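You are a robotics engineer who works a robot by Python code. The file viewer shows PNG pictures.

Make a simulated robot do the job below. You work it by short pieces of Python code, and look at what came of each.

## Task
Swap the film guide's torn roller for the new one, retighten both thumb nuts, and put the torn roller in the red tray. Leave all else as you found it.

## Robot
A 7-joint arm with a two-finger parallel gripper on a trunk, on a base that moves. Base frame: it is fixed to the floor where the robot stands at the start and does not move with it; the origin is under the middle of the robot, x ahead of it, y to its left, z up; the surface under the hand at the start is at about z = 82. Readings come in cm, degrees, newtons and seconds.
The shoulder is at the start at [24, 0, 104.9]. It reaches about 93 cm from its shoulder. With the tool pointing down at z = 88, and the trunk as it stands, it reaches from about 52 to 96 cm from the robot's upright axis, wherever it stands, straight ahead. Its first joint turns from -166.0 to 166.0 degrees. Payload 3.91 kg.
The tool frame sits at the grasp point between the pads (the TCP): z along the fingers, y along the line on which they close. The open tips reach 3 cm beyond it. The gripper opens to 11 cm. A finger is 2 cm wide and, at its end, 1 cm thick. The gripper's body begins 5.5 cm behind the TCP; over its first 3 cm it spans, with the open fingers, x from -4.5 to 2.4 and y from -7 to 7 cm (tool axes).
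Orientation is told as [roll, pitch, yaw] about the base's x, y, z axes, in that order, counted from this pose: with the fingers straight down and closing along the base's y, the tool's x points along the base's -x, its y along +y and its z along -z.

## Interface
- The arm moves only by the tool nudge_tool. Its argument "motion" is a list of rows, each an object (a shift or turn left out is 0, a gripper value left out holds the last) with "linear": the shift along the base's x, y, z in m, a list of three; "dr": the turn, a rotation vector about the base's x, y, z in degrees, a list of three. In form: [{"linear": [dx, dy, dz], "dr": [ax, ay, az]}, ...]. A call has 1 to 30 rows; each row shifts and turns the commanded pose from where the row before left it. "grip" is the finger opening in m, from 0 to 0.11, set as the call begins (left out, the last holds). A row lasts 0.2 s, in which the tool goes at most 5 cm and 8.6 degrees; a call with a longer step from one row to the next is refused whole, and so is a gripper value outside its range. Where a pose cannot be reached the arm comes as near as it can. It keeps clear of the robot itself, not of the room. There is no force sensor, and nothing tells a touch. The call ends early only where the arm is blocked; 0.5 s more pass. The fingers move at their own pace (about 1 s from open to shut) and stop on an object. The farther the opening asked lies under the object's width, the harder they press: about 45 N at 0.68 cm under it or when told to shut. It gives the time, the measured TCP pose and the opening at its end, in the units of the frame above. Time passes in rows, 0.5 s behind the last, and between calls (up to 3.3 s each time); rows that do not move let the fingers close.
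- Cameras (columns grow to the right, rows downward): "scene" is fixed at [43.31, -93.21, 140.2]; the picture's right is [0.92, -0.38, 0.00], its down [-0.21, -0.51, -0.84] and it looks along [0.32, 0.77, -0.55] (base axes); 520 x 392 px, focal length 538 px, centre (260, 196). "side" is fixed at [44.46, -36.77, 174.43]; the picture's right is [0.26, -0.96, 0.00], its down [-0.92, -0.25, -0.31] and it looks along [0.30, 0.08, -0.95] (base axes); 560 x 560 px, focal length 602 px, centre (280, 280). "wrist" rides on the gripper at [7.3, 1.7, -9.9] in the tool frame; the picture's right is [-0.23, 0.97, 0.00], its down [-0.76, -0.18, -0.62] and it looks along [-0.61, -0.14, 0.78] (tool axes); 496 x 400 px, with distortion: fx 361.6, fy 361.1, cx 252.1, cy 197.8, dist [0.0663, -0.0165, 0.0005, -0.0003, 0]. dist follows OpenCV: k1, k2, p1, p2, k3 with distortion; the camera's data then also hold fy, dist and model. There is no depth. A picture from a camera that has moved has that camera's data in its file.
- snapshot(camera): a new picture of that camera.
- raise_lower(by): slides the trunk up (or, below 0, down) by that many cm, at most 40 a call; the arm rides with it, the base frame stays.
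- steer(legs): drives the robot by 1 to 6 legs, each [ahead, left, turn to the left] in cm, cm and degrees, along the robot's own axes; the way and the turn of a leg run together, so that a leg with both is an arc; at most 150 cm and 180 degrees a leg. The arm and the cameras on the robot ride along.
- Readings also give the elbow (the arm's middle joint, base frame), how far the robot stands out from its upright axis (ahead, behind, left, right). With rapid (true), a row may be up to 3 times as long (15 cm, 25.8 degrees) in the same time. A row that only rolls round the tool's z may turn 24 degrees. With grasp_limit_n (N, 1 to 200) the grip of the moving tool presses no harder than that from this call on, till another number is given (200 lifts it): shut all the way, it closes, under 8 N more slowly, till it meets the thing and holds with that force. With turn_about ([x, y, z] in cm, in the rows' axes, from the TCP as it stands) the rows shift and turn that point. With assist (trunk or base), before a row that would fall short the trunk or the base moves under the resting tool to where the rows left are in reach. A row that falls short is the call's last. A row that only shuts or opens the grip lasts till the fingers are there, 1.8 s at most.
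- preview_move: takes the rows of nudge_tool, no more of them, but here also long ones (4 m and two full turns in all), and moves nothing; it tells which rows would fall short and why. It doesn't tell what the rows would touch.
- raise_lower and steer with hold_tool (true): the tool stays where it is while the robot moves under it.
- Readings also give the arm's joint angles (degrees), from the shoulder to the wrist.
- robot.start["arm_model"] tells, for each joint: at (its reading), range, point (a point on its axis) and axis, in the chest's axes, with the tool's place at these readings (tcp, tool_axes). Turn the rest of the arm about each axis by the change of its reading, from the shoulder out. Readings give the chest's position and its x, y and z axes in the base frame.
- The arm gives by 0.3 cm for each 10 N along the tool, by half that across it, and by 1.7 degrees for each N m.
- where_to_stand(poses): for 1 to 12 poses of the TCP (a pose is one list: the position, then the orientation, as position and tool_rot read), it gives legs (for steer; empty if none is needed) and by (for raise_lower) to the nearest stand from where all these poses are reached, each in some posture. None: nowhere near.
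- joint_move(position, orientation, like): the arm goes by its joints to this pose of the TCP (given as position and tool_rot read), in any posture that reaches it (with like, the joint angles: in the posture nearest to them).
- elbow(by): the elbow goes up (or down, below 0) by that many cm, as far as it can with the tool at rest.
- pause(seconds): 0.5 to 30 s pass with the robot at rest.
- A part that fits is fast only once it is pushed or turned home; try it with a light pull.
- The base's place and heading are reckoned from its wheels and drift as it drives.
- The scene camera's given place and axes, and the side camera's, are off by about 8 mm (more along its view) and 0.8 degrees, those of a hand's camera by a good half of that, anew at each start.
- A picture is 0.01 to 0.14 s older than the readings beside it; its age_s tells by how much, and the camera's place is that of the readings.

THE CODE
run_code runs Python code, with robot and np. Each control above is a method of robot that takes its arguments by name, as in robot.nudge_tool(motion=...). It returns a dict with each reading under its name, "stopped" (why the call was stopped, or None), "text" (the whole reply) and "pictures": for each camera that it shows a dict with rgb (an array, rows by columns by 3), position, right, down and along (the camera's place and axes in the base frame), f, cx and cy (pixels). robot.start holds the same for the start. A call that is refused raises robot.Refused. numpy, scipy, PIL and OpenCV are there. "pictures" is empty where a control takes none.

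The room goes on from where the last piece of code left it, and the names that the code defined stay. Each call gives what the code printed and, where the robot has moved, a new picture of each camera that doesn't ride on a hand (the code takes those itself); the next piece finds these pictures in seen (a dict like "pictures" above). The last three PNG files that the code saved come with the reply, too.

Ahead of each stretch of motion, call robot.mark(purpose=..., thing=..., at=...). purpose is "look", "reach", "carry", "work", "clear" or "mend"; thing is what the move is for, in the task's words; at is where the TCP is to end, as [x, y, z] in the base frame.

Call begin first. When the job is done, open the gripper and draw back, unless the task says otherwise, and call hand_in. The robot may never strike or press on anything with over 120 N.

Request:
begin()

```text
The code runs in /workdir/runs/start0.
clock: 0.0
position: [47.73, -34.25, 101.16]
tool_rot: [0.0, 0.0, 0.0]
finger_gap: 10.99
joint angles: [-0.2, 92.3, 65.2, 114.4, 77.0, 111.4, 62.8]
elbow: [59.81, -3.17, 108.01]
trunk travel left (down, up): [-56.4, 11.9]
robot x, y, heading: [-0.16, -0.02, -0.2]
stands out: [66.3, 34.0, 34.0, 41.2]
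chest position: [14.07, -0.14, 104.82]
chest axes: [[1.0, 0.0, 0.0], [0.0, 1.0, 0.0], [0.0, 0.0, 1.0]]
at 0 s; pictures: scene, side
```

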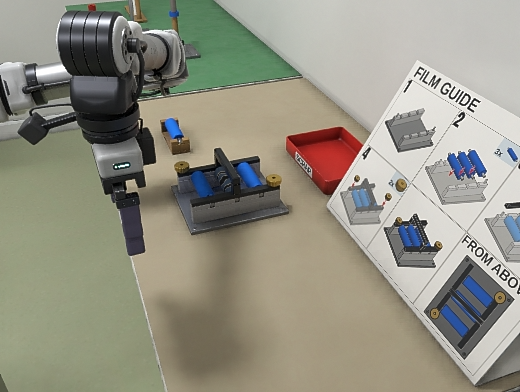

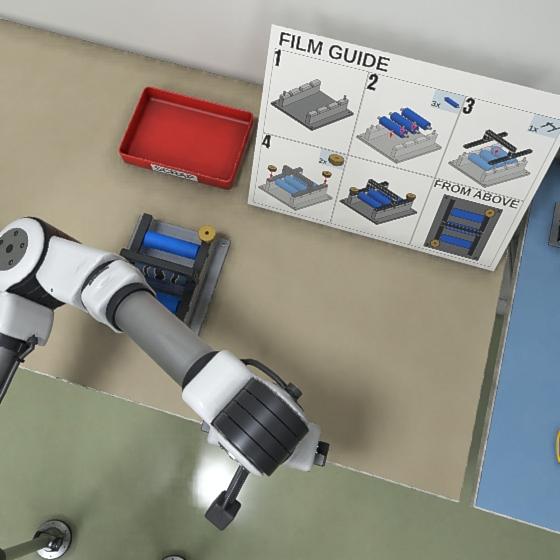

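```python
from PIL import Image
import cv2
st=robot.start
print(st.keys())
print(st['text'] if 'text' in st else '')
print(st['arm_model'])
def save(name,rgb,box=None,s=1):
    im=Image.fromarray(rgb)
    if box: im=im.crop(box)
    im=im.resize((int(im.width*s),int(im.height*s)),Image.LANCZOS)
    im.save(name)
P0=st['pictures']
for k,v in P0.items(): print(k,{a:b for a,b in v.items() if a!='rgb'})
save('a.png',P0['side']['rgb'],(240,10,560,280),4)
save('b.png',P0['scene']['rgb'],(140,100,380,260),5)
w=robot.snapshot(camera='wrist')
print({a:b for a,b in w['pictures']['wrist'].items() if a!='rgb'})
save('c.png',w['pictures']['wrist']['rgb'],None,2)
```

```text
dict_keys(['stopped', 'text', 'clock', 'position', 'tool_rot', 'finger_gap', 'joint angles', 'elbow', 'trunk travel left (down, up)', 'robot x, y, heading', 'stands out', 'chest position', 'chest axes', 'pictures', 'arm_model'])
clock: 0.0
position: [47.73, -34.25, 101.16]
tool_rot: [0.0, 0.0, 0.0]
finger_gap: 10.99
joint angles: [-0.2, 92.3, 65.2, 114.4, 77.0, 111.4, 62.8]
elbow: [59.81, -3.17, 108.01]
trunk travel left (down, up): [-56.4, 11.9]
robot x, y, heading: [-0.16, -0.02, -0.2]
stands out: [66.3, 34.0, 34.0, 41.2]
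chest position: [14.07, -0.14, 104.82]
chest axes: [[1.0, 0.0, 0.0], [0.0, 1.0, 0.0], [0.0, 0.0, 1.0]]
{'at': [-0.15, 92.29, 65.18, 114.4, 76.99, 111.43, 62.77], 'range': [[-164.0, 164.0], [-66.0, 124.0], [-147.0, 147.0], [2.0, 147.0], [-164.0, 164.0], [-115.0, 115.0], [-172.0, 172.0]], 'point': [[10.0, 0.0, 10.0], [10.0, 0.0, 0.0], [20.79, 0.03, 0.43], [45.92, -3.11, 2.92], [44.2, -13.96, 7.87], [33.78, -34.22, 16.81], [33.78, -34.22, 9.81]], 'axis': [[0.0, 0.0, -1.0], [0.0026, -1.0, 0.0], [0.9992, 0.0026, 0.0399], [0.0373, -0.4196, -0.9069], [-0.4259, -0.8277, 0.3655], [0.8892, -0.4575, 0.0], [0.0, -0.0001, -1.0]], 'slides': [False, False, False, False, False, False, False], 'tcp': [33.78, -34.22, -3.69], 'tool_axes': [[-1.0, 0.0, 0.0], [0.0, 1.0, -0.0001], [0.0, -0.0001, -1.0]]}
scene {'position': array([ 43.31, -93.21, 140.2 ]), 'right': array([ 0.9245, -0.3812,  0.    ]), 'down': array([-0.2088, -0.5063, -0.8367]), 'along': array([ 0.3189,  0.7735, -0.5477]), 'f': 538.5, 'cx': 260.0, 'cy': 196.0, 'age_s': 0.067}
wrist {'position': array([ 40.51, -32.43, 111.15]), 'right': array([ 0.2276,  0.9738, -0.0011]), 'down': array([ 0.7616, -0.1773,  0.6233]), 'along': array([ 0.6068, -0.1426, -0.782 ]), 'f': 361.6, 'cx': 252.1, 'cy': 197.8, 'fy': 361.1, 'dist': array([ 0.0663, -0.0165,  0.0005, -0.0003,  0.    ]), 'model': 'radial', 'age_s': 0.029}
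side {'position': array([ 44.46, -36.77, 174.43]), 'right': array([ 0.2633, -0.9647,  0.    ]), 'down': array([-0.9183, -0.2506, -0.3065]), 'along': array([ 0.2957,  0.0807, -0.9519]), 'f': 602.2, 'cx': 280.0, 'cy': 280.0, 'age_s': 0.073}
{'position': array([ 40.51, -32.43, 111.15]), 'right': array([ 0.2276,  0.9738, -0.0011]), 'down': array([ 0.7616, -0.1773,  0.6233]), 'along': array([ 0.6068, -0.1426, -0.782 ]), 'f': 361.6, 'cx': 252.1, 'cy': 197.8, 'fy': 361.1, 'dist': array([ 0.0663, -0.0165,  0.0005, -0.0003,  0.    ]), 'model': 'radial', 'age_s': 0.029}
at 0 s; pictures: a.png, b.png, c.png
```

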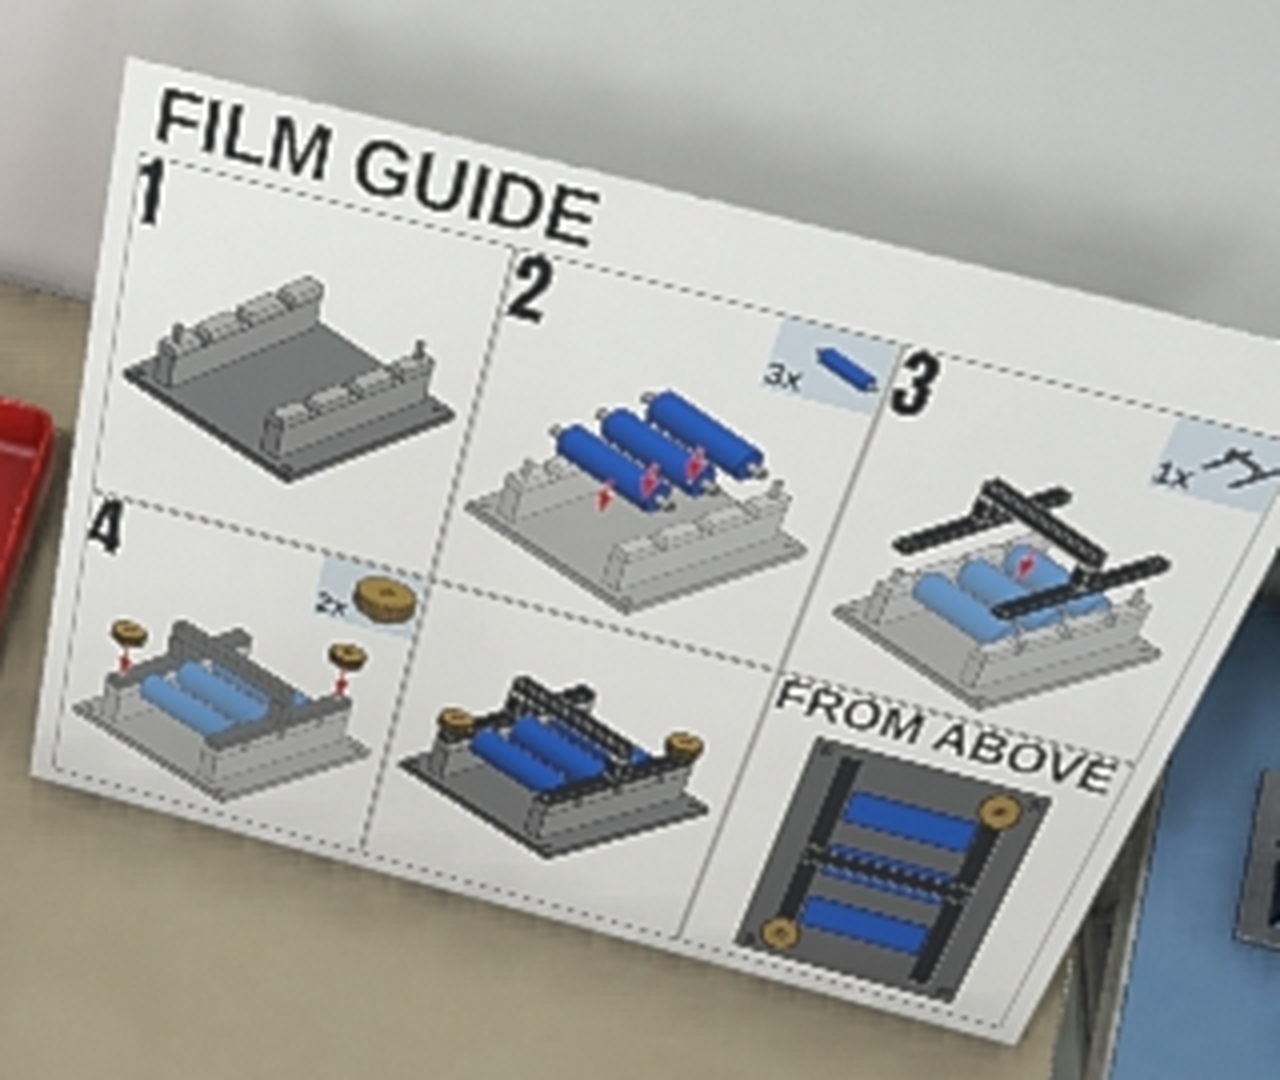

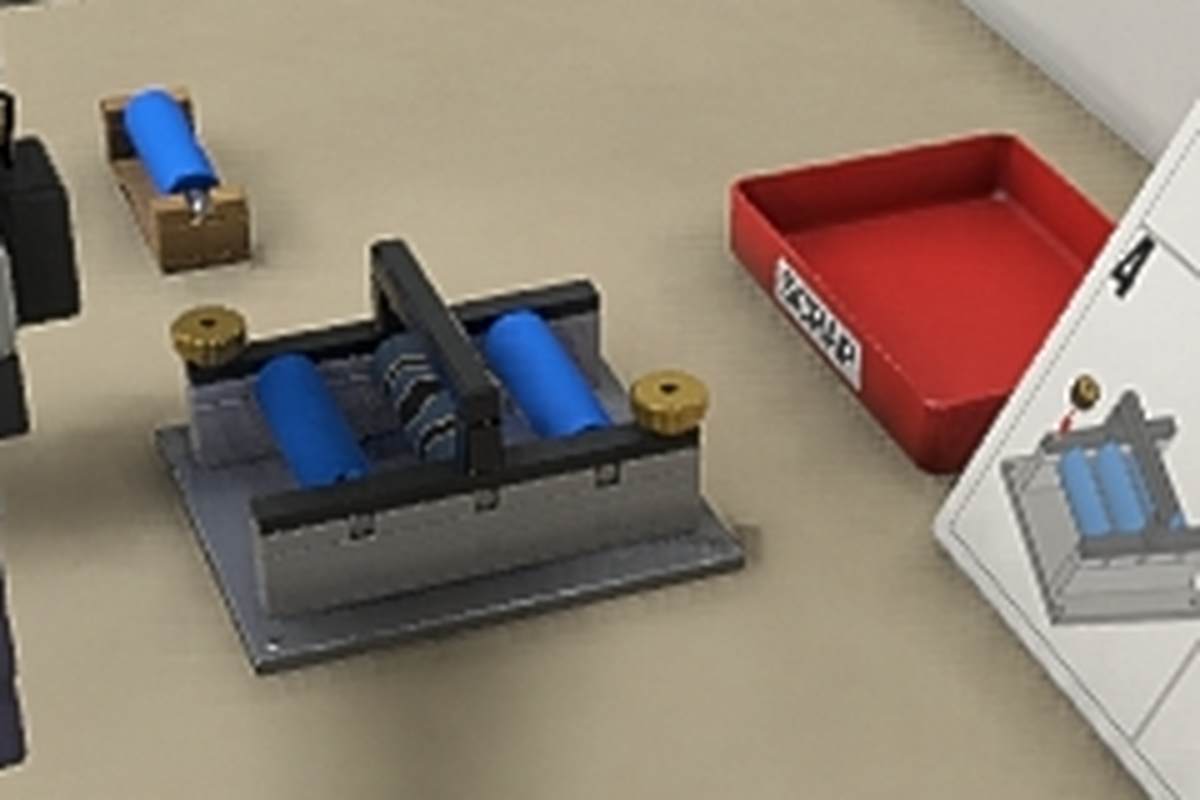

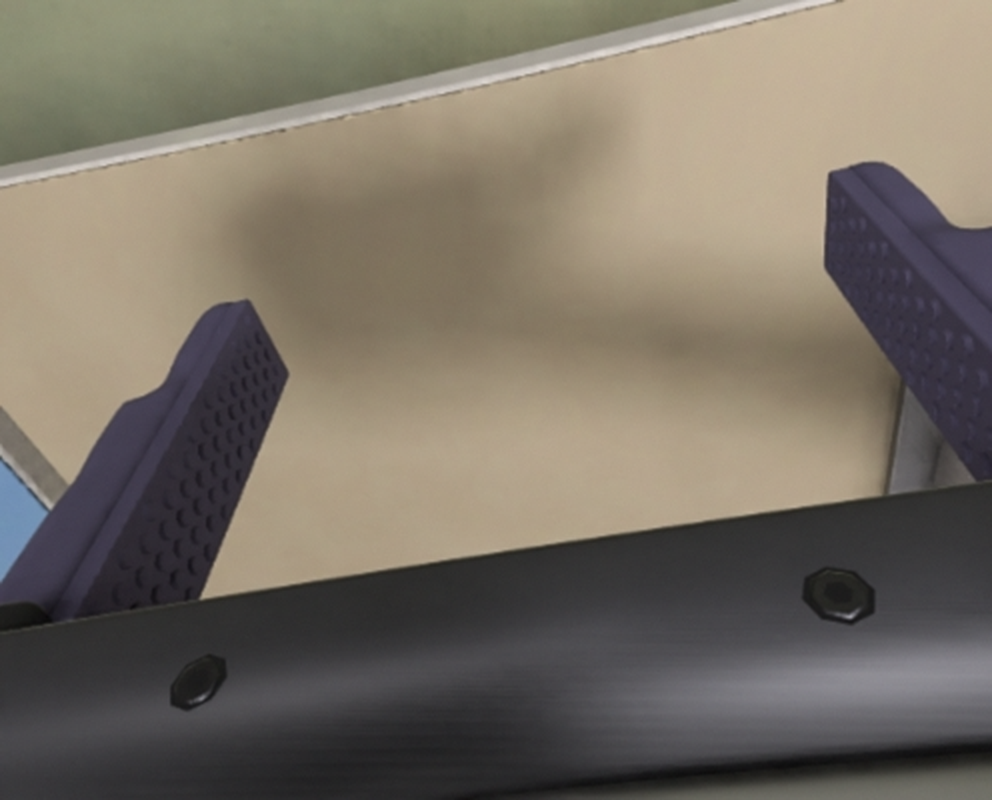

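```python
from scipy.spatial.transform import Rotation as Rot
np.set_printoptions(precision=2,suppress=True,linewidth=150)
def ray(c,u,v):
    if 'dist' in c:
        K=np.array([[c['f'],0,c['cx']],[0,c['fy'],c['cy']],[0,0,1]])
        x,y=cv2.undistortPoints(np.array([[[u,v]]],float),K,np.array(c['dist'],float))[0,0]
    else: x=(u-c['cx'])/c['f']; y=(v-c['cy'])/c['f']
    d=c['along']+x*c['right']+y*c['down']
    return np.array(c['position'],float),d/np.linalg.norm(d)
def onz(c,u,v,z):
    o,d=ray(c,u,v); return o+d*(z-o[2])/d[2]
def proj(c,p):
    q=np.array(p,float)-c['position']
    x=q@c['right']/(q@c['along']); y=q@c['down']/(q@c['along'])
    if 'dist' in c:
        k1,k2,p1,p2,k3=c['dist']; r2=x*x+y*y; s=1+k1*r2+k2*r2*r2
        x,y=x*s+2*p1*x*y+p2*(r2+2*x*x), y*s+p1*(r2+2*y*y)+2*p2*x*y
    return np.array([c['cx']+c['f']*x,c['cy']+c.get('fy',c['f'])*y])
def tri(obs):
    A=np.zeros((3,3));b=np.zeros(3);R=[]
    for c,u,v in obs:
        o,d=ray(c,u,v);M=np.eye(3)-np.outer(d,d);A+=M;b+=M@o;R.append((o,M))
    p=np.linalg.solve(A,b)
    return p,[round(float(np.linalg.norm(M@(p-o))),2) for o,M in R]
save('a.png',P0['side']['rgb'],(100,190,250,350),7)
save('b.png',P0['scene']['rgb'],(150,135,300,245),8)
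save('c.png',P0['side']['rgb'],None,2)
```

```text
at 0 s; pictures: a.png, b.png, c.png
```

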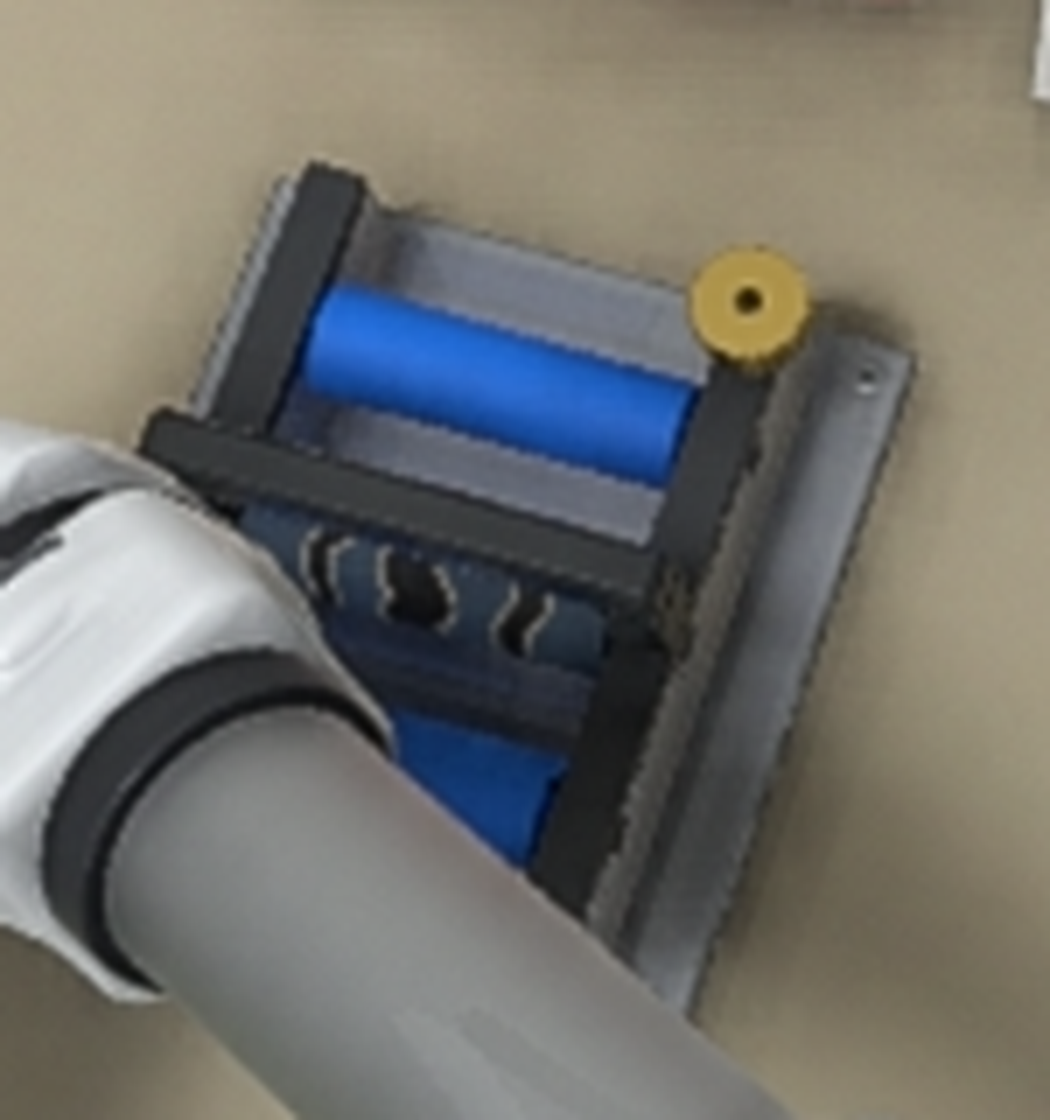

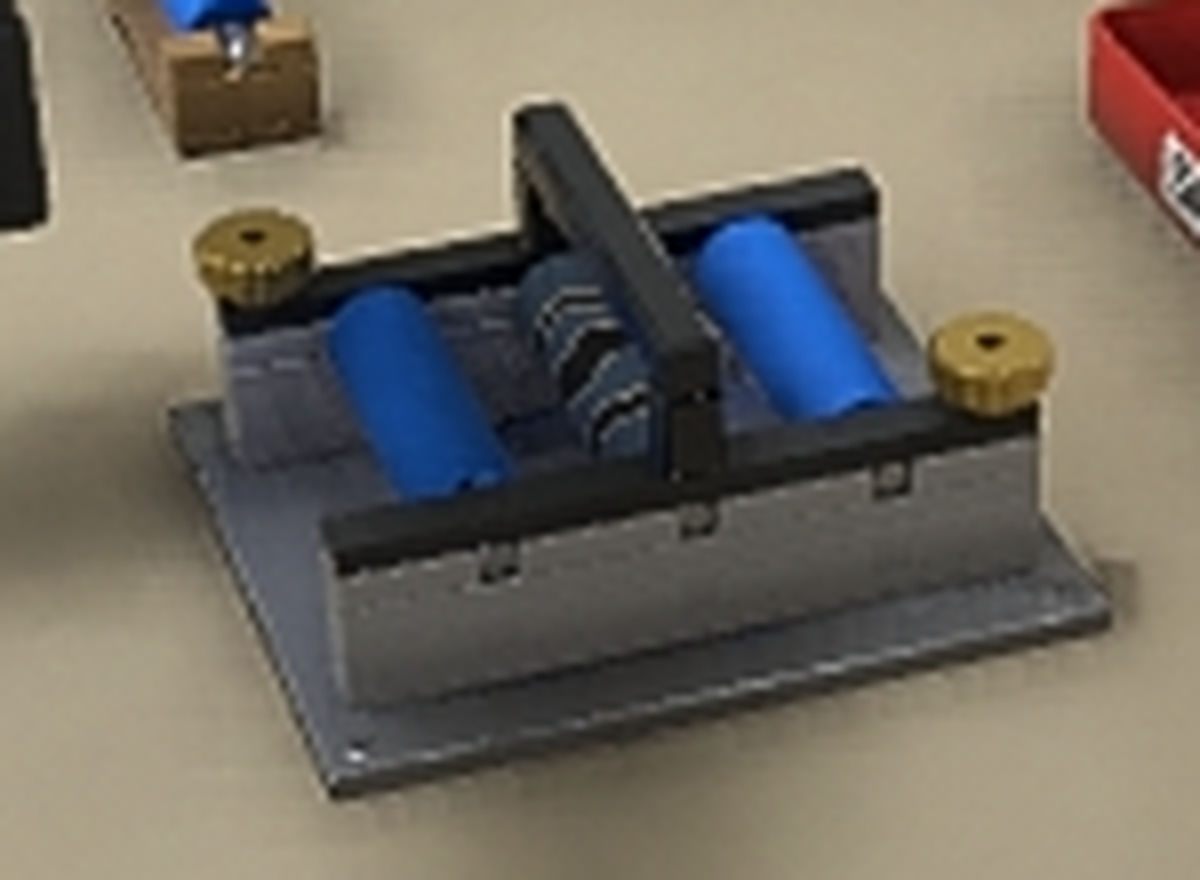

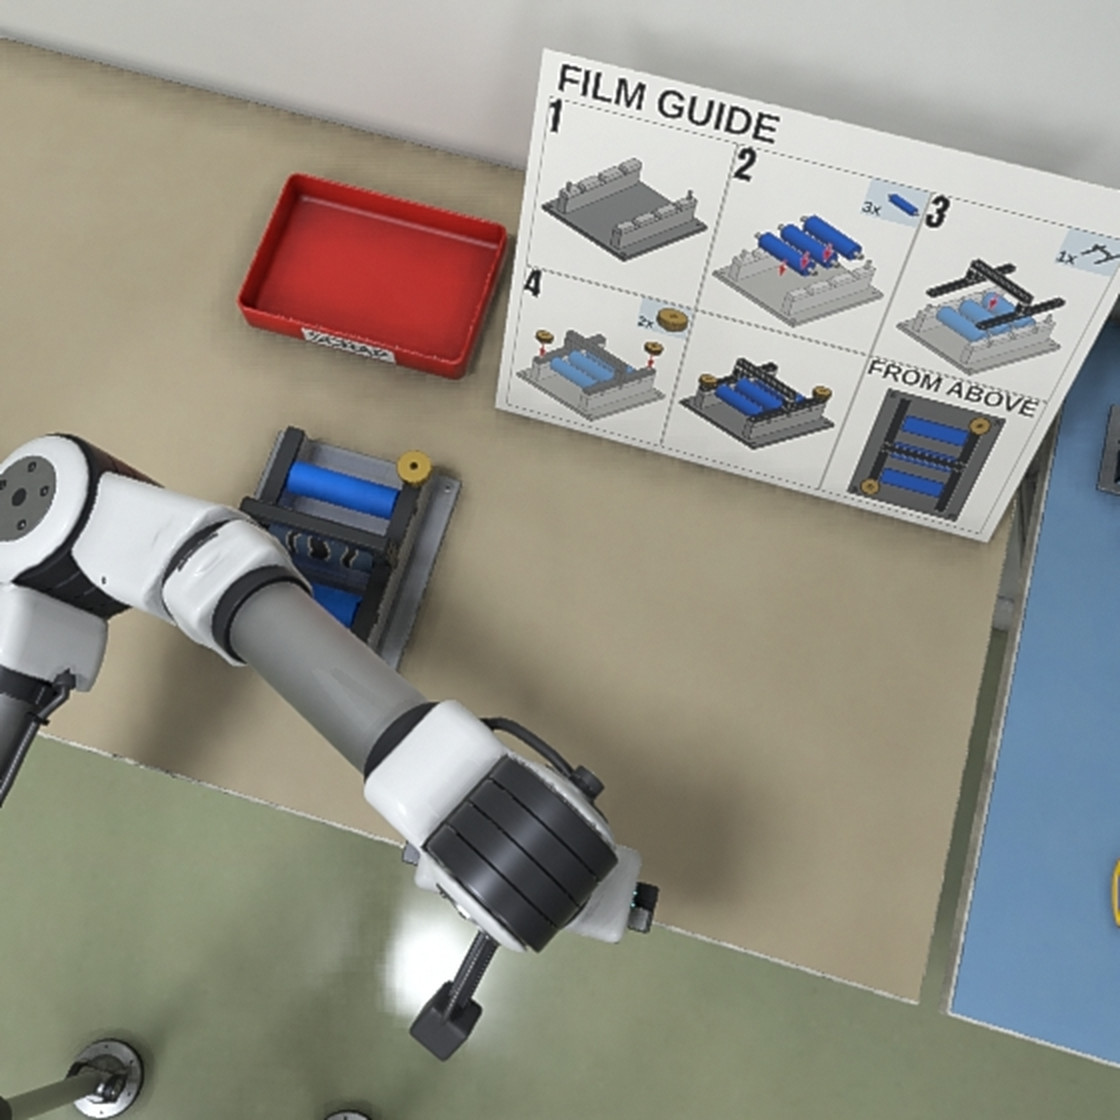

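```python
S=P0['side'];C=P0['scene']
sa=lambda x,y:(S,100+x/7-.5,190+y/7-.5)
cb=lambda x,y:(C,150+x/8-.5,135+y/8-.5)
for n,a,b in [('nutA top',(749,301),(991,342)),('plate corner',(915,355),(1110,607)),('rail far end',(337,168),(845,176)),('handle L',(170,416),(540,106)),('handle R',(640,572),(692,352))]:
    print(n,tri([sa(*a),cb(*b)]))
print('nutB',[onz(*cb(253,237),z) for z in (88,89,90)])
for n,p in [('plate nr',(333,795)),('plate far r',(1110,625)),('plate nl',(168,420))]: print(n,onz(*cb(*p),82))
for p in [(296,175),(506,226),(462,362),(238,303)]: print('tray',onz(S,p[0]/2,p[1]/2,85.5))
for p in [(497,407),(988,541),(38,733),(918,1002),(0,38)]: print('board/table',onz(S,p[0]/2,p[1]/2,82))
print('new',onz(C,140+170/5,100+140/5,85.5))
```

```text
nutA top (array([ 76.3 , -16.95,  89.47]), [1.04, 1.04])
plate corner (array([ 78.2 , -19.66,  83.43]), [1.03, 1.03])
rail far end (array([77.04, -6.88, 88.51]), [0.8, 0.8])
handle L (array([69.47, -6.51, 91.85]), [0.75, 0.75])
handle R (array([ 69.25, -16.87,  90.86]), [0.95, 0.95])
nutB [array([63.83, -3.17, 88.  ]), array([63.44, -4.89, 89.  ]), array([63.05, -6.62, 90.  ])]
plate nr [ 61.15 -17.73  82.  ]
plate far r [ 79.94 -18.33  82.  ]
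plate nl [61.71 -1.03 82.  ]
tray [99.82  2.   85.5 ]
tray [ 99.71 -16.93  85.5 ]
tray [ 86.41 -17.    85.5 ]
tray [86.72  2.56 85.5 ]
board/table [ 84.81 -20.27  82.  ]
board/table [ 83.86 -61.97  82.  ]
board/table [49.07  6.18 82.  ]
board/table [ 47.67 -62.65  82.  ]
board/table [108.93  35.21  82.  ]
new [67.76 17.95 85.5 ]
at 0 s; pictures: none, as the robot has not moved
```

```python
import pickle,time
cmd=dict(p=np.array(st['position'],float),yaw=0.0)
LOG=[];W=[]
def show(r):
    print('t',r['clock'],'pos',r['position'],'rot',r['tool_rot'],'gap',r['finger_gap'],'q',r['joint angles'],'elb',r['elbow'],'stopped',r['stopped'])
def rows_for(wps,v=3.5,w=8.0,ease=True,n=None):
    """wps: list of (x,y,z,yaw) ; smooth path from cmd through the waypoints"""
    pts=np.array([[*cmd['p'],cmd['yaw']]]+[list(x) for x in wps],float)
    seg=np.array([max(np.linalg.norm(b[:3]-a[:3])/v,abs(b[3]-a[3])/w,1e-6) for a,b in zip(pts[:-1],pts[1:])])
    s=np.r_[0,np.cumsum(seg)];T=s[-1]
    if n is None: n=int(np.ceil(T+(1.5 if ease else 0)))
    n=max(n,1)
    wt=np.ones(n)
    if ease and n>=4: wt[0]=.5;wt[-1]=.3;wt[-2]=.7
    u=np.r_[0,np.cumsum(wt)]/wt.sum()*T
    Q=np.stack([np.interp(u,s,pts[:,i]) for i in range(4)],1)
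    D=np.diff(Q,axis=0)
    return [dict(linear=[float(x)/100 for x in d[:3]],dr=[0,0,float(d[3])]) for d in D],pts[-1]
def go(wps,grip=None,v=3.5,w=8.0,ease=True,n=None,quiet=False,**kw):
    global last
    rows,end=rows_for(wps,v,w,ease,n)
    for i in range(0,len(rows),30):
        a=dict(motion=rows[i:i+30],**kw)
        if grip is not None: a['grip']=grip/100
        r=robot.nudge_tool(**a); last=r; LOG.append({k:x for k,x in r.items() if k!='pictures'})
        if r['stopped']:
            print('STOPPED',r['text']); cmd['p']=np.array(r['position'],float); return r
    cmd['p']=end[:3].copy();cmd['yaw']=float(end[3])
    if not quiet: show(r)
    return r
def wshot(name=None,s=2):
    r=robot.snapshot(camera='wrist');c=r['pictures']['wrist']
    c['tcp']=np.array(r.get('position',last['position']),float);c['rot']=np.array(r.get('tool_rot',last['tool_rot']),float);c['gap']=r.get('finger_gap',last['finger_gap'])
    W.append(c)
    if name: save(name,c['rgb'],None,s)
    print('W',len(W)-1)
    return c
last=st
c0=w['pictures']['wrist']; c0['tcp']=np.array(st['position']);c0['rot']=np.array(st['tool_rot']);c0['gap']=10.99;W.append(c0)
print(w['text'])
rows,_=rows_for([(59,-14,104,0),(63,-6,98,-90),(63,-6,92,-90)])
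print(len(rows))
pv=robot.preview_move(motion=rows);print(pv['text'])
print(proj(C,c0['position']),proj(S,c0['position']))
for y in (-5.5,5.5): print(proj(C,np.array(st['position'])+[0,y,-3]))
```

```text
taken
22
would fall short: row 17, 18, 19, 20 (row 17: joint 6, 7 at its end (1 is at the shoulder); short by 0.4 cm and 3.0 degrees; another posture of the arm reaches the last pose; with assist the robot looks for a place from which the rows are in reach)
[ 36.39 144.94] [227.03 502.31]
[126.63 254.82]
[111.52 207.71]
at 0 s; pictures: scene, side
```

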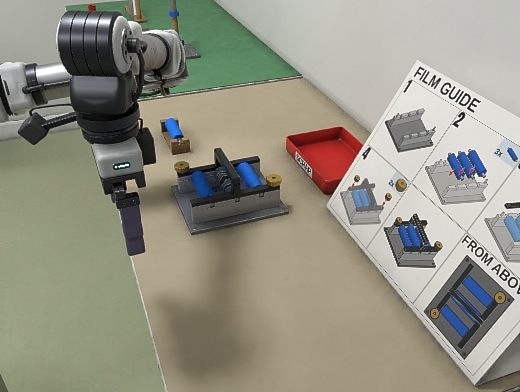

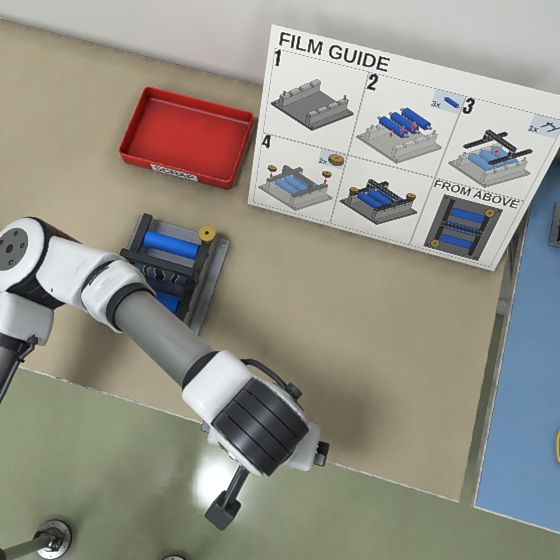

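```python
from scipy.optimize import least_squares
AM=st['arm_model'];q0=np.array(AM['at']);PT=np.array(AM['point']);AX=np.array(AM['axis']);RG=np.array(AM['range'])
R0=np.array(AM['tool_axes']).T
def fk(q,chest=None):
    chest=np.array(last['chest position'] if chest is None else chest)
    R=np.eye(3);t=np.zeros(3);J=[]
    for i in range(7):
        J.append(R@PT[i]+t+chest)
        Ri=Rot.from_rotvec(AX[i]/np.linalg.norm(AX[i])*np.radians(q[i]-q0[i])).as_matrix()
        t=R@(PT[i]-Ri@PT[i])+t;R=R@Ri
    return R@np.array(AM['tcp'])+t+chest,R@R0,J
Rd=np.diag([-1.,1,-1])
def Rt(rot): return Rot.from_euler('xyz',rot,degrees=True).as_matrix()@Rd
def ik(p,yaw,qi,chest=None,fix=None):
    def f(q):
        a,R,J=fk(q,chest)
        e=[*(a-p),*(Rot.from_matrix(R@Rt([0,0,yaw]).T).as_rotvec()*30),*((q-qi)*0.001)]
        if fix is not None: e.append(q[2]-fix)
        return e
    s=least_squares(f,np.clip(qi,RG[:,0]+.1,RG[:,1]-.1),bounds=(RG[:,0],RG[:,1]))
    return s.x,np.linalg.norm(s.fun[:6]),fk(s.x,chest)[2][3]
for p in [(59,-14,104),(63,-6,92),(76,-17,92),(70,-11,100),(68,17,86),(92,-7,90),(64,-28,86)]:
    for fx in (65,30,0):
        q,e,el=ik(np.array(p,float),0,q0,fix=fx);print(p,fx,q.round(0),round(e,2),el)
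```

```text
(59, -14, 104) 65 [-40. 102.  65. 119.  66. 105.  95.] 0.0 [ 52.69  20.01 113.95]
(59, -14, 104) 30 [-38.  84.  38. 131.  65. 115.  82.] 13.31 [ 53.81  20.42 103.76]
(59, -14, 104) 0 [-37.  82.  11. 147.  43. 115.  61.] 26.54 [ 53.15  21.3  102.96]
(63, -6, 92) 65 [-49.  75.  66. 124.  90. 115. 108.] 1.9 [49.61 24.17 96.76]
(63, -6, 92) 30 [-24.  18.  31. 129. 159. 115. 159.] 20.1 [37.79  4.09 71.62]
(63, -6, 92) 0 [-49.  73.  14. 147.  48. 115.  78.] 31.83 [47.79 26.18 97.51]
(76, -17, 92) 65 [-23.  77.  65.  92. 103. 115. 117.] 0.0 [57.89 10.83 98.17]
(76, -17, 92) 30 [ -6.  56.  32.  84. 140. 115. 140.] 11.78 [55.48  1.52 86.95]
(76, -17, 92) 0 [ 12.  47.   2.  85. 164. 115. 157.] 15.53 [52.17 -6.41 82.92]
(70, -11, 100) 65 [-36.  88.  65. 104.  85. 115. 111.] 0.0 [ 55.21  18.26 105.24]
(70, -11, 100) 30 [-25.  62.  37. 104. 110. 115. 125.] 16.18 [54.81 12.13 90.23]
(70, -11, 100) 0 [  7.  37.   2. 110. 164. 115. 160.] 22.96 [48.14 -3.2  77.99]
(68, 17, 86) 65 [-71.  64.  66. 109. 108. 115. 152.] 2.34 [37.87 30.1  90.55]
(68, 17, 86) 30 [-50.  37.  33. 105. 145. 115. 172.] 14.2 [41.05 17.03 77.89]
(68, 17, 86) 0 [-22.  23.   3. 114. 164. 115. 172.] 19.2 [40.32  6.36 73.16]
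(92, -7, 90) 65 [-16.  84.  65.  49. 111. 104. 152.] 0.0 [ 59.5    6.84 102.74]
(92, -7, 90) 30 [ -6.  74.  30.  47. 148. 115. 162.] 0.34 [59.52  1.73 97.86]
(92, -7, 90) 0 [  1.  73.   3.  43. 164. 115. 171.] 6.17 [59.49 -1.11 97.52]
(64, -28, 86) 65 [-13.  65.  66. 106. 109. 115.  97.] 1.84 [57.15  4.23 90.86]
(64, -28, 86) 30 [  7.  36.  32. 103. 151. 115. 127.] 12.95 [47.33 -4.91 77.53]
(64, -28, 86) 0 [ 28.  26.   2. 109. 164. 115. 141.] 15.37 [40.79 -9.29 74.08]
at 0 s; pictures: none, as the robot has not moved
```

```python
for p in [(47.7,-34.3,101.2),(59,-14,104),(63,-6,92),(76,-17,92),(70,-11,100),(68,17,86),(92,-7,90),(64,-28,86)]:
    for fx in (85,105,125,140):
        q,e,el=ik(np.array(p,float),0,q0,fix=fx);print(p,fx,q.round(0),round(e,2),el)
```

```text
(47.7, -34.3, 101.2) 85 [ -9. 124.  85. 114.  56.  81.  76.] 0.45 [ 53.93   0.83 125.22]
(47.7, -34.3, 101.2) 105 [  3. 124. 101. 103.  53.  79.  83.] 8.36 [ 54.05  -5.34 124.38]
(47.7, -34.3, 101.2) 125 [ 19. 124. 120.  85.  42.  82.  95.] 15.69 [ 52.18 -13.19 123.48]
(47.7, -34.3, 101.2) 140 [ 33. 124. 137.  66.  30.  91. 107.] 19.53 [ 48.91 -19.32 122.81]
(59, -14, 104) 85 [-44. 124.  83. 115.  54.  84. 109.] 3.88 [ 47.93  17.74 125.3 ]
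(59, -14, 104) 105 [-32. 124. 100. 105.  51.  81. 116.] 11.82 [ 51.54  12.83 124.46]
(59, -14, 104) 125 [-15. 124. 119.  86.  40.  86. 128.] 19.38 [ 54.59   5.01 123.53]
(59, -14, 104) 140 [  1. 124. 137.  62.  29.  98. 141.] 23.39 [ 55.33  -2.89 122.82]
(63, -6, 92) 85 [-55. 104.  85. 124.  75.  86. 111.] 0.0 [ 46.9   26.35 114.07]
(63, -6, 92) 105 [-49. 124. 103. 120.  62.  65. 120.] 3.55 [ 46.39  20.65 124.27]
(63, -6, 92) 125 [-36. 124. 121. 110.  55.  60. 129.] 10.88 [ 50.81  15.56 123.45]
(63, -6, 92) 140 [-23. 124. 136.  97.  41.  60. 141.] 15.74 [ 53.78   9.89 122.85]
(76, -17, 92) 85 [-28.  96.  85.  92.  83.  95. 116.] 0.0 [ 57.21  13.71 109.12]
(76, -17, 92) 105 [-27. 116. 105.  92.  63.  76. 122.] 0.0 [ 54.87  11.41 119.86]
(76, -17, 92) 125 [-16. 124. 124.  85.  47.  68. 132.] 3.13 [ 54.62   5.61 123.31]
(76, -17, 92) 140 [ -5. 124. 139.  73.  35.  70. 142.] 6.59 [ 55.48   0.42 122.74]
(70, -11, 100) 85 [-43. 114.  85. 104.  65.  89. 118.] 0.0 [ 50.47  19.43 119.93]
(70, -11, 100) 105 [-35. 124. 103.  96.  54.  79. 128.] 4.88 [ 50.84  14.44 124.3 ]
(70, -11, 100) 125 [-19. 124. 122.  78.  42.  83. 140.] 11.72 [ 54.19   7.31 123.41]
(70, -11, 100) 140 [ -7. 124. 138.  62.  31.  89. 150.] 14.97 [ 55.43   1.44 122.77]
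(68, 17, 86) 85 [-76.  86.  85. 110.  92.  96. 146.] 0.0 [ 36.22  33.88 102.91]
(68, 17, 86) 105 [-74. 114. 105. 110.  72.  69. 150.] 0.0 [ 36.79  30.9  118.36]
(68, 17, 86) 125 [-62. 124. 124. 104.  56.  56. 160.] 3.44 [ 41.05  25.9  123.32]
(68, 17, 86) 140 [-51. 124. 138.  94.  43.  54. 171.] 7.84 [ 45.69  22.63 122.77]
(92, -7, 90) 85 [-19.  93.  85.  49.  91.  96. 150.] 0.0 [ 59.26   7.96 106.99]
(92, -7, 90) 105 [-18. 102. 105.  49.  71.  87. 151.] 0.0 [ 58.84   7.42 111.33]
(92, -7, 90) 125 [-14. 110. 125.  49.  52.  79. 155.] 0.0 [ 58.33   5.43 114.98]
(92, -7, 90) 140 [-10. 114. 140.  49.  37.  75. 160.] 0.0 [ 57.95   3.31 117.01]
(64, -28, 86) 85 [-18.  87.  85. 107.  92.  96.  92.] 0.0 [ 59.34   7.69 103.01]
(64, -28, 86) 105 [-16. 112. 105. 107.  72.  70.  95.] 0.0 [ 57.38   5.78 117.61]
(64, -28, 86) 125 [ -5. 124. 124. 102.  55.  57. 106.] 2.73 [ 55.16  -0.29 123.31]
(64, -28, 86) 140 [  6. 124. 138.  92.  42.  55. 116.] 7.02 [ 54.95  -5.88 122.76]
at 0 s; pictures: none, as the robot has not moved
```

```python
Rw=Rt(c0['rot']).T@np.stack([c0['right'],c0['down'],c0['along']],1); tw=Rt(c0['rot']).T@(c0['position']-c0['tcp'])
print(Rw,tw)
def camat(p,yaw):
    R=Rt([0,0,yaw]);c={k:c0[k] for k in('f','fy','cx','cy','dist')}
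    M=R@Rw;c.update(position=np.array(p)+R@tw,right=M[:,0],down=M[:,1],along=M[:,2]);return c
pts={'A':(76,-17,89.5),'B':(62,-5,89.5),'hL':(69.5,-6,92),'hR':(69,-17,92),'nr':(60,-18,82),'fl':(78,-4,82)}
for p,y in [((59,-14,104),0),((58,-14,106),10),((60,-12,105),0),((60,-12,105),-10),((62,-10,103),-10)]:
    c=camat(p,y);print(p,y,{k:proj(c,v).round().tolist() for k,v in pts.items()})
rows,_=rows_for([(60,-12,105,0),(62.5,-5.5,98,-50),(62.5,-5.5,92,-50)])
print(robot.preview_move(motion=rows)['text'])
```

```text
[[-0.23 -0.76 -0.61]
 [ 0.97 -0.18 -0.14]
 [ 0.   -0.62  0.78]] [ 7.22  1.82 -9.99]
(59, -14, 104) 0 {'A': [261.0, 240.0], 'B': [393.0, 66.0], 'hL': [388.0, 180.0], 'hR': [243.0, 201.0], 'nr': [207.0, 48.0], 'fl': [380.0, 185.0]}
(58, -14, 106) 10 {'A': [231.0, 232.0], 'B': [373.0, 92.0], 'hL': [354.0, 192.0], 'hR': [222.0, 193.0], 'nr': [207.0, 45.0], 'fl': [344.0, 196.0]}
(60, -12, 105) 0 {'A': [238.0, 229.0], 'B': [358.0, 53.0], 'hL': [356.0, 167.0], 'hR': [215.0, 188.0], 'nr': [183.0, 38.0], 'fl': [359.0, 176.0]}
(60, -12, 105) -10 {'A': [269.0, 229.0], 'B': [361.0, 33.0], 'hL': [378.0, 150.0], 'hR': [238.0, 192.0], 'nr': [188.0, 50.0], 'fl': [387.0, 158.0]}
(62, -10, 103) -10 {'A': [241.0, 235.0], 'B': [328.0, 23.0], 'hL': [349.0, 152.0], 'hR': [201.0, 197.0], 'nr': [150.0, 44.0], 'fl': [369.0, 160.0]}
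every row is in reach
at 0 s; pictures: scene, side
```

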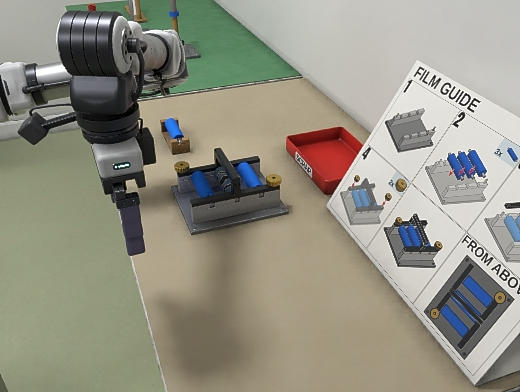

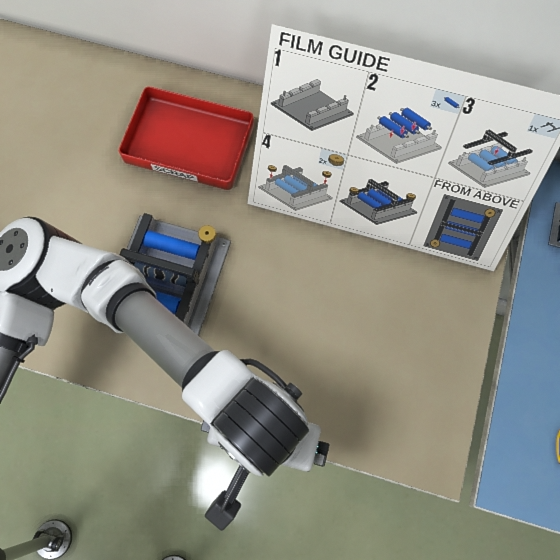

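```python
robot.mark(purpose='reach',thing='near thumb nut',at=[62.5,-5.5,91.5])
r=go([(58.5,-13.5,103,0)])
print(r['text'])
wshot('a.png',2.5)
```

```text
t 2.2 pos [58.65, -13.46, 103.0] rot [-0.1, 0.0, 0.0] gap 10.99 q [-43.0, 104.8, 67.3, 121.1, 65.2, 100.7, 96.5] elb [51.51, 21.1, 115.27] stopped None
clock: 2.2
position: [58.65, -13.46, 103.0]
tool_rot: [-0.1, 0.0, 0.0]
finger_gap: 10.99
joint angles: [-43.0, 104.8, 67.3, 121.1, 65.2, 100.7, 96.5]
elbow: [51.51, 21.1, 115.27]
joints allow a turn about the tool's z of: [80.0, -270.0]
trunk travel left (down, up): [-56.4, 11.9]
robot x, y, heading: [-0.16, -0.02, -0.2]
stands out: [63.1, 34.0, 34.0, 34.0]
chest position: [14.08, -0.14, 104.78]
chest axes: [[1.0, 0.0, -0.0001], [0.0, 1.0, -0.0001], [0.0001, 0.0001, 1.0]]
W 1
at 2 s; pictures: scene, side, a.png
```

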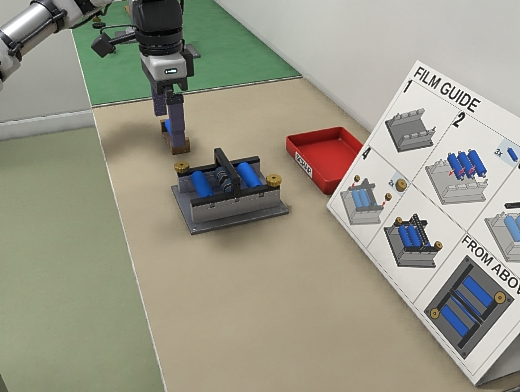

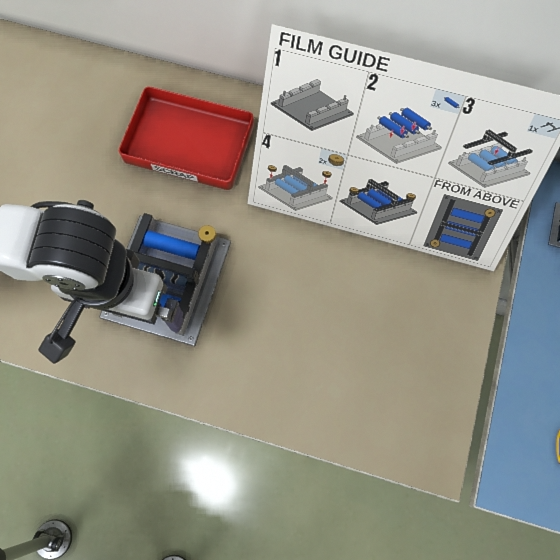

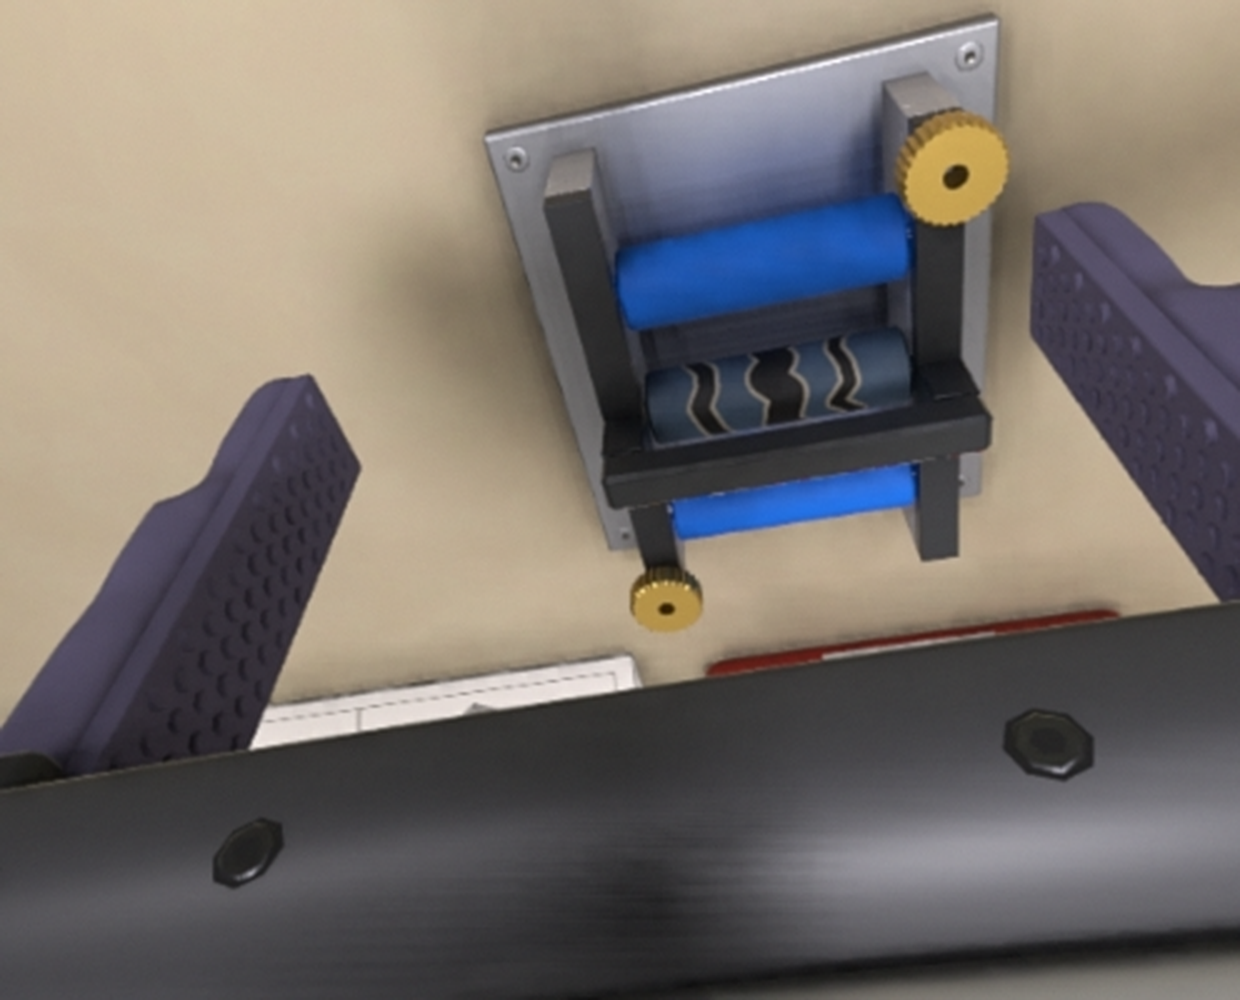

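```python
c1=W[1]
wa=lambda x,y:(c1,x/2.5-.5,y/2.5-.5)
for sx in (1,-1):
  for sy in (-1,1):
    p=c1['tcp']+Rt(c1['rot'])@np.array([sx,sy*5.5,3]);print(sx,sy,(proj(c1,p)+.5)*2.5)
print('A',tri([wa(667,608),sa(749,301)]),tri([wa(667,608),cb(991,342)]))
print('B',tri([wa(956,177),cb(253,237)]))
print('screw far r',tri([wa(625,536),sa(868,376)]))
print('screw near r',tri([wa(516,158),cb(357,750)]))
save('a.png',seen['side']['rgb'],(90,200,250,360),7)
save('b.png',c1['rgb'],(180,0,420,270),5)
save('c.png',seen['scene']['rgb'],(130,60,300,245),6)
F1=dict(seen)
```

```text
1 -1 [279.95 371.99]
1 1 [971.83 223.53]
-1 -1 [333.21 467.4 ]
-1 1 [971.02 342.34]
A (array([ 75.8 , -16.27,  88.49]), [0.33, 0.33]) (array([ 77.28, -16.03,  88.39]), [0.78, 0.78])
B (array([62.58, -5.16, 88.8 ]), [0.87, 0.87])
screw far r (array([ 76.85, -18.18,  82.63]), [0.3, 0.3])
screw near r (array([ 61.05, -17.66,  82.81]), [0.78, 0.78])
at 2 s; pictures: a.png, b.png, c.png
```

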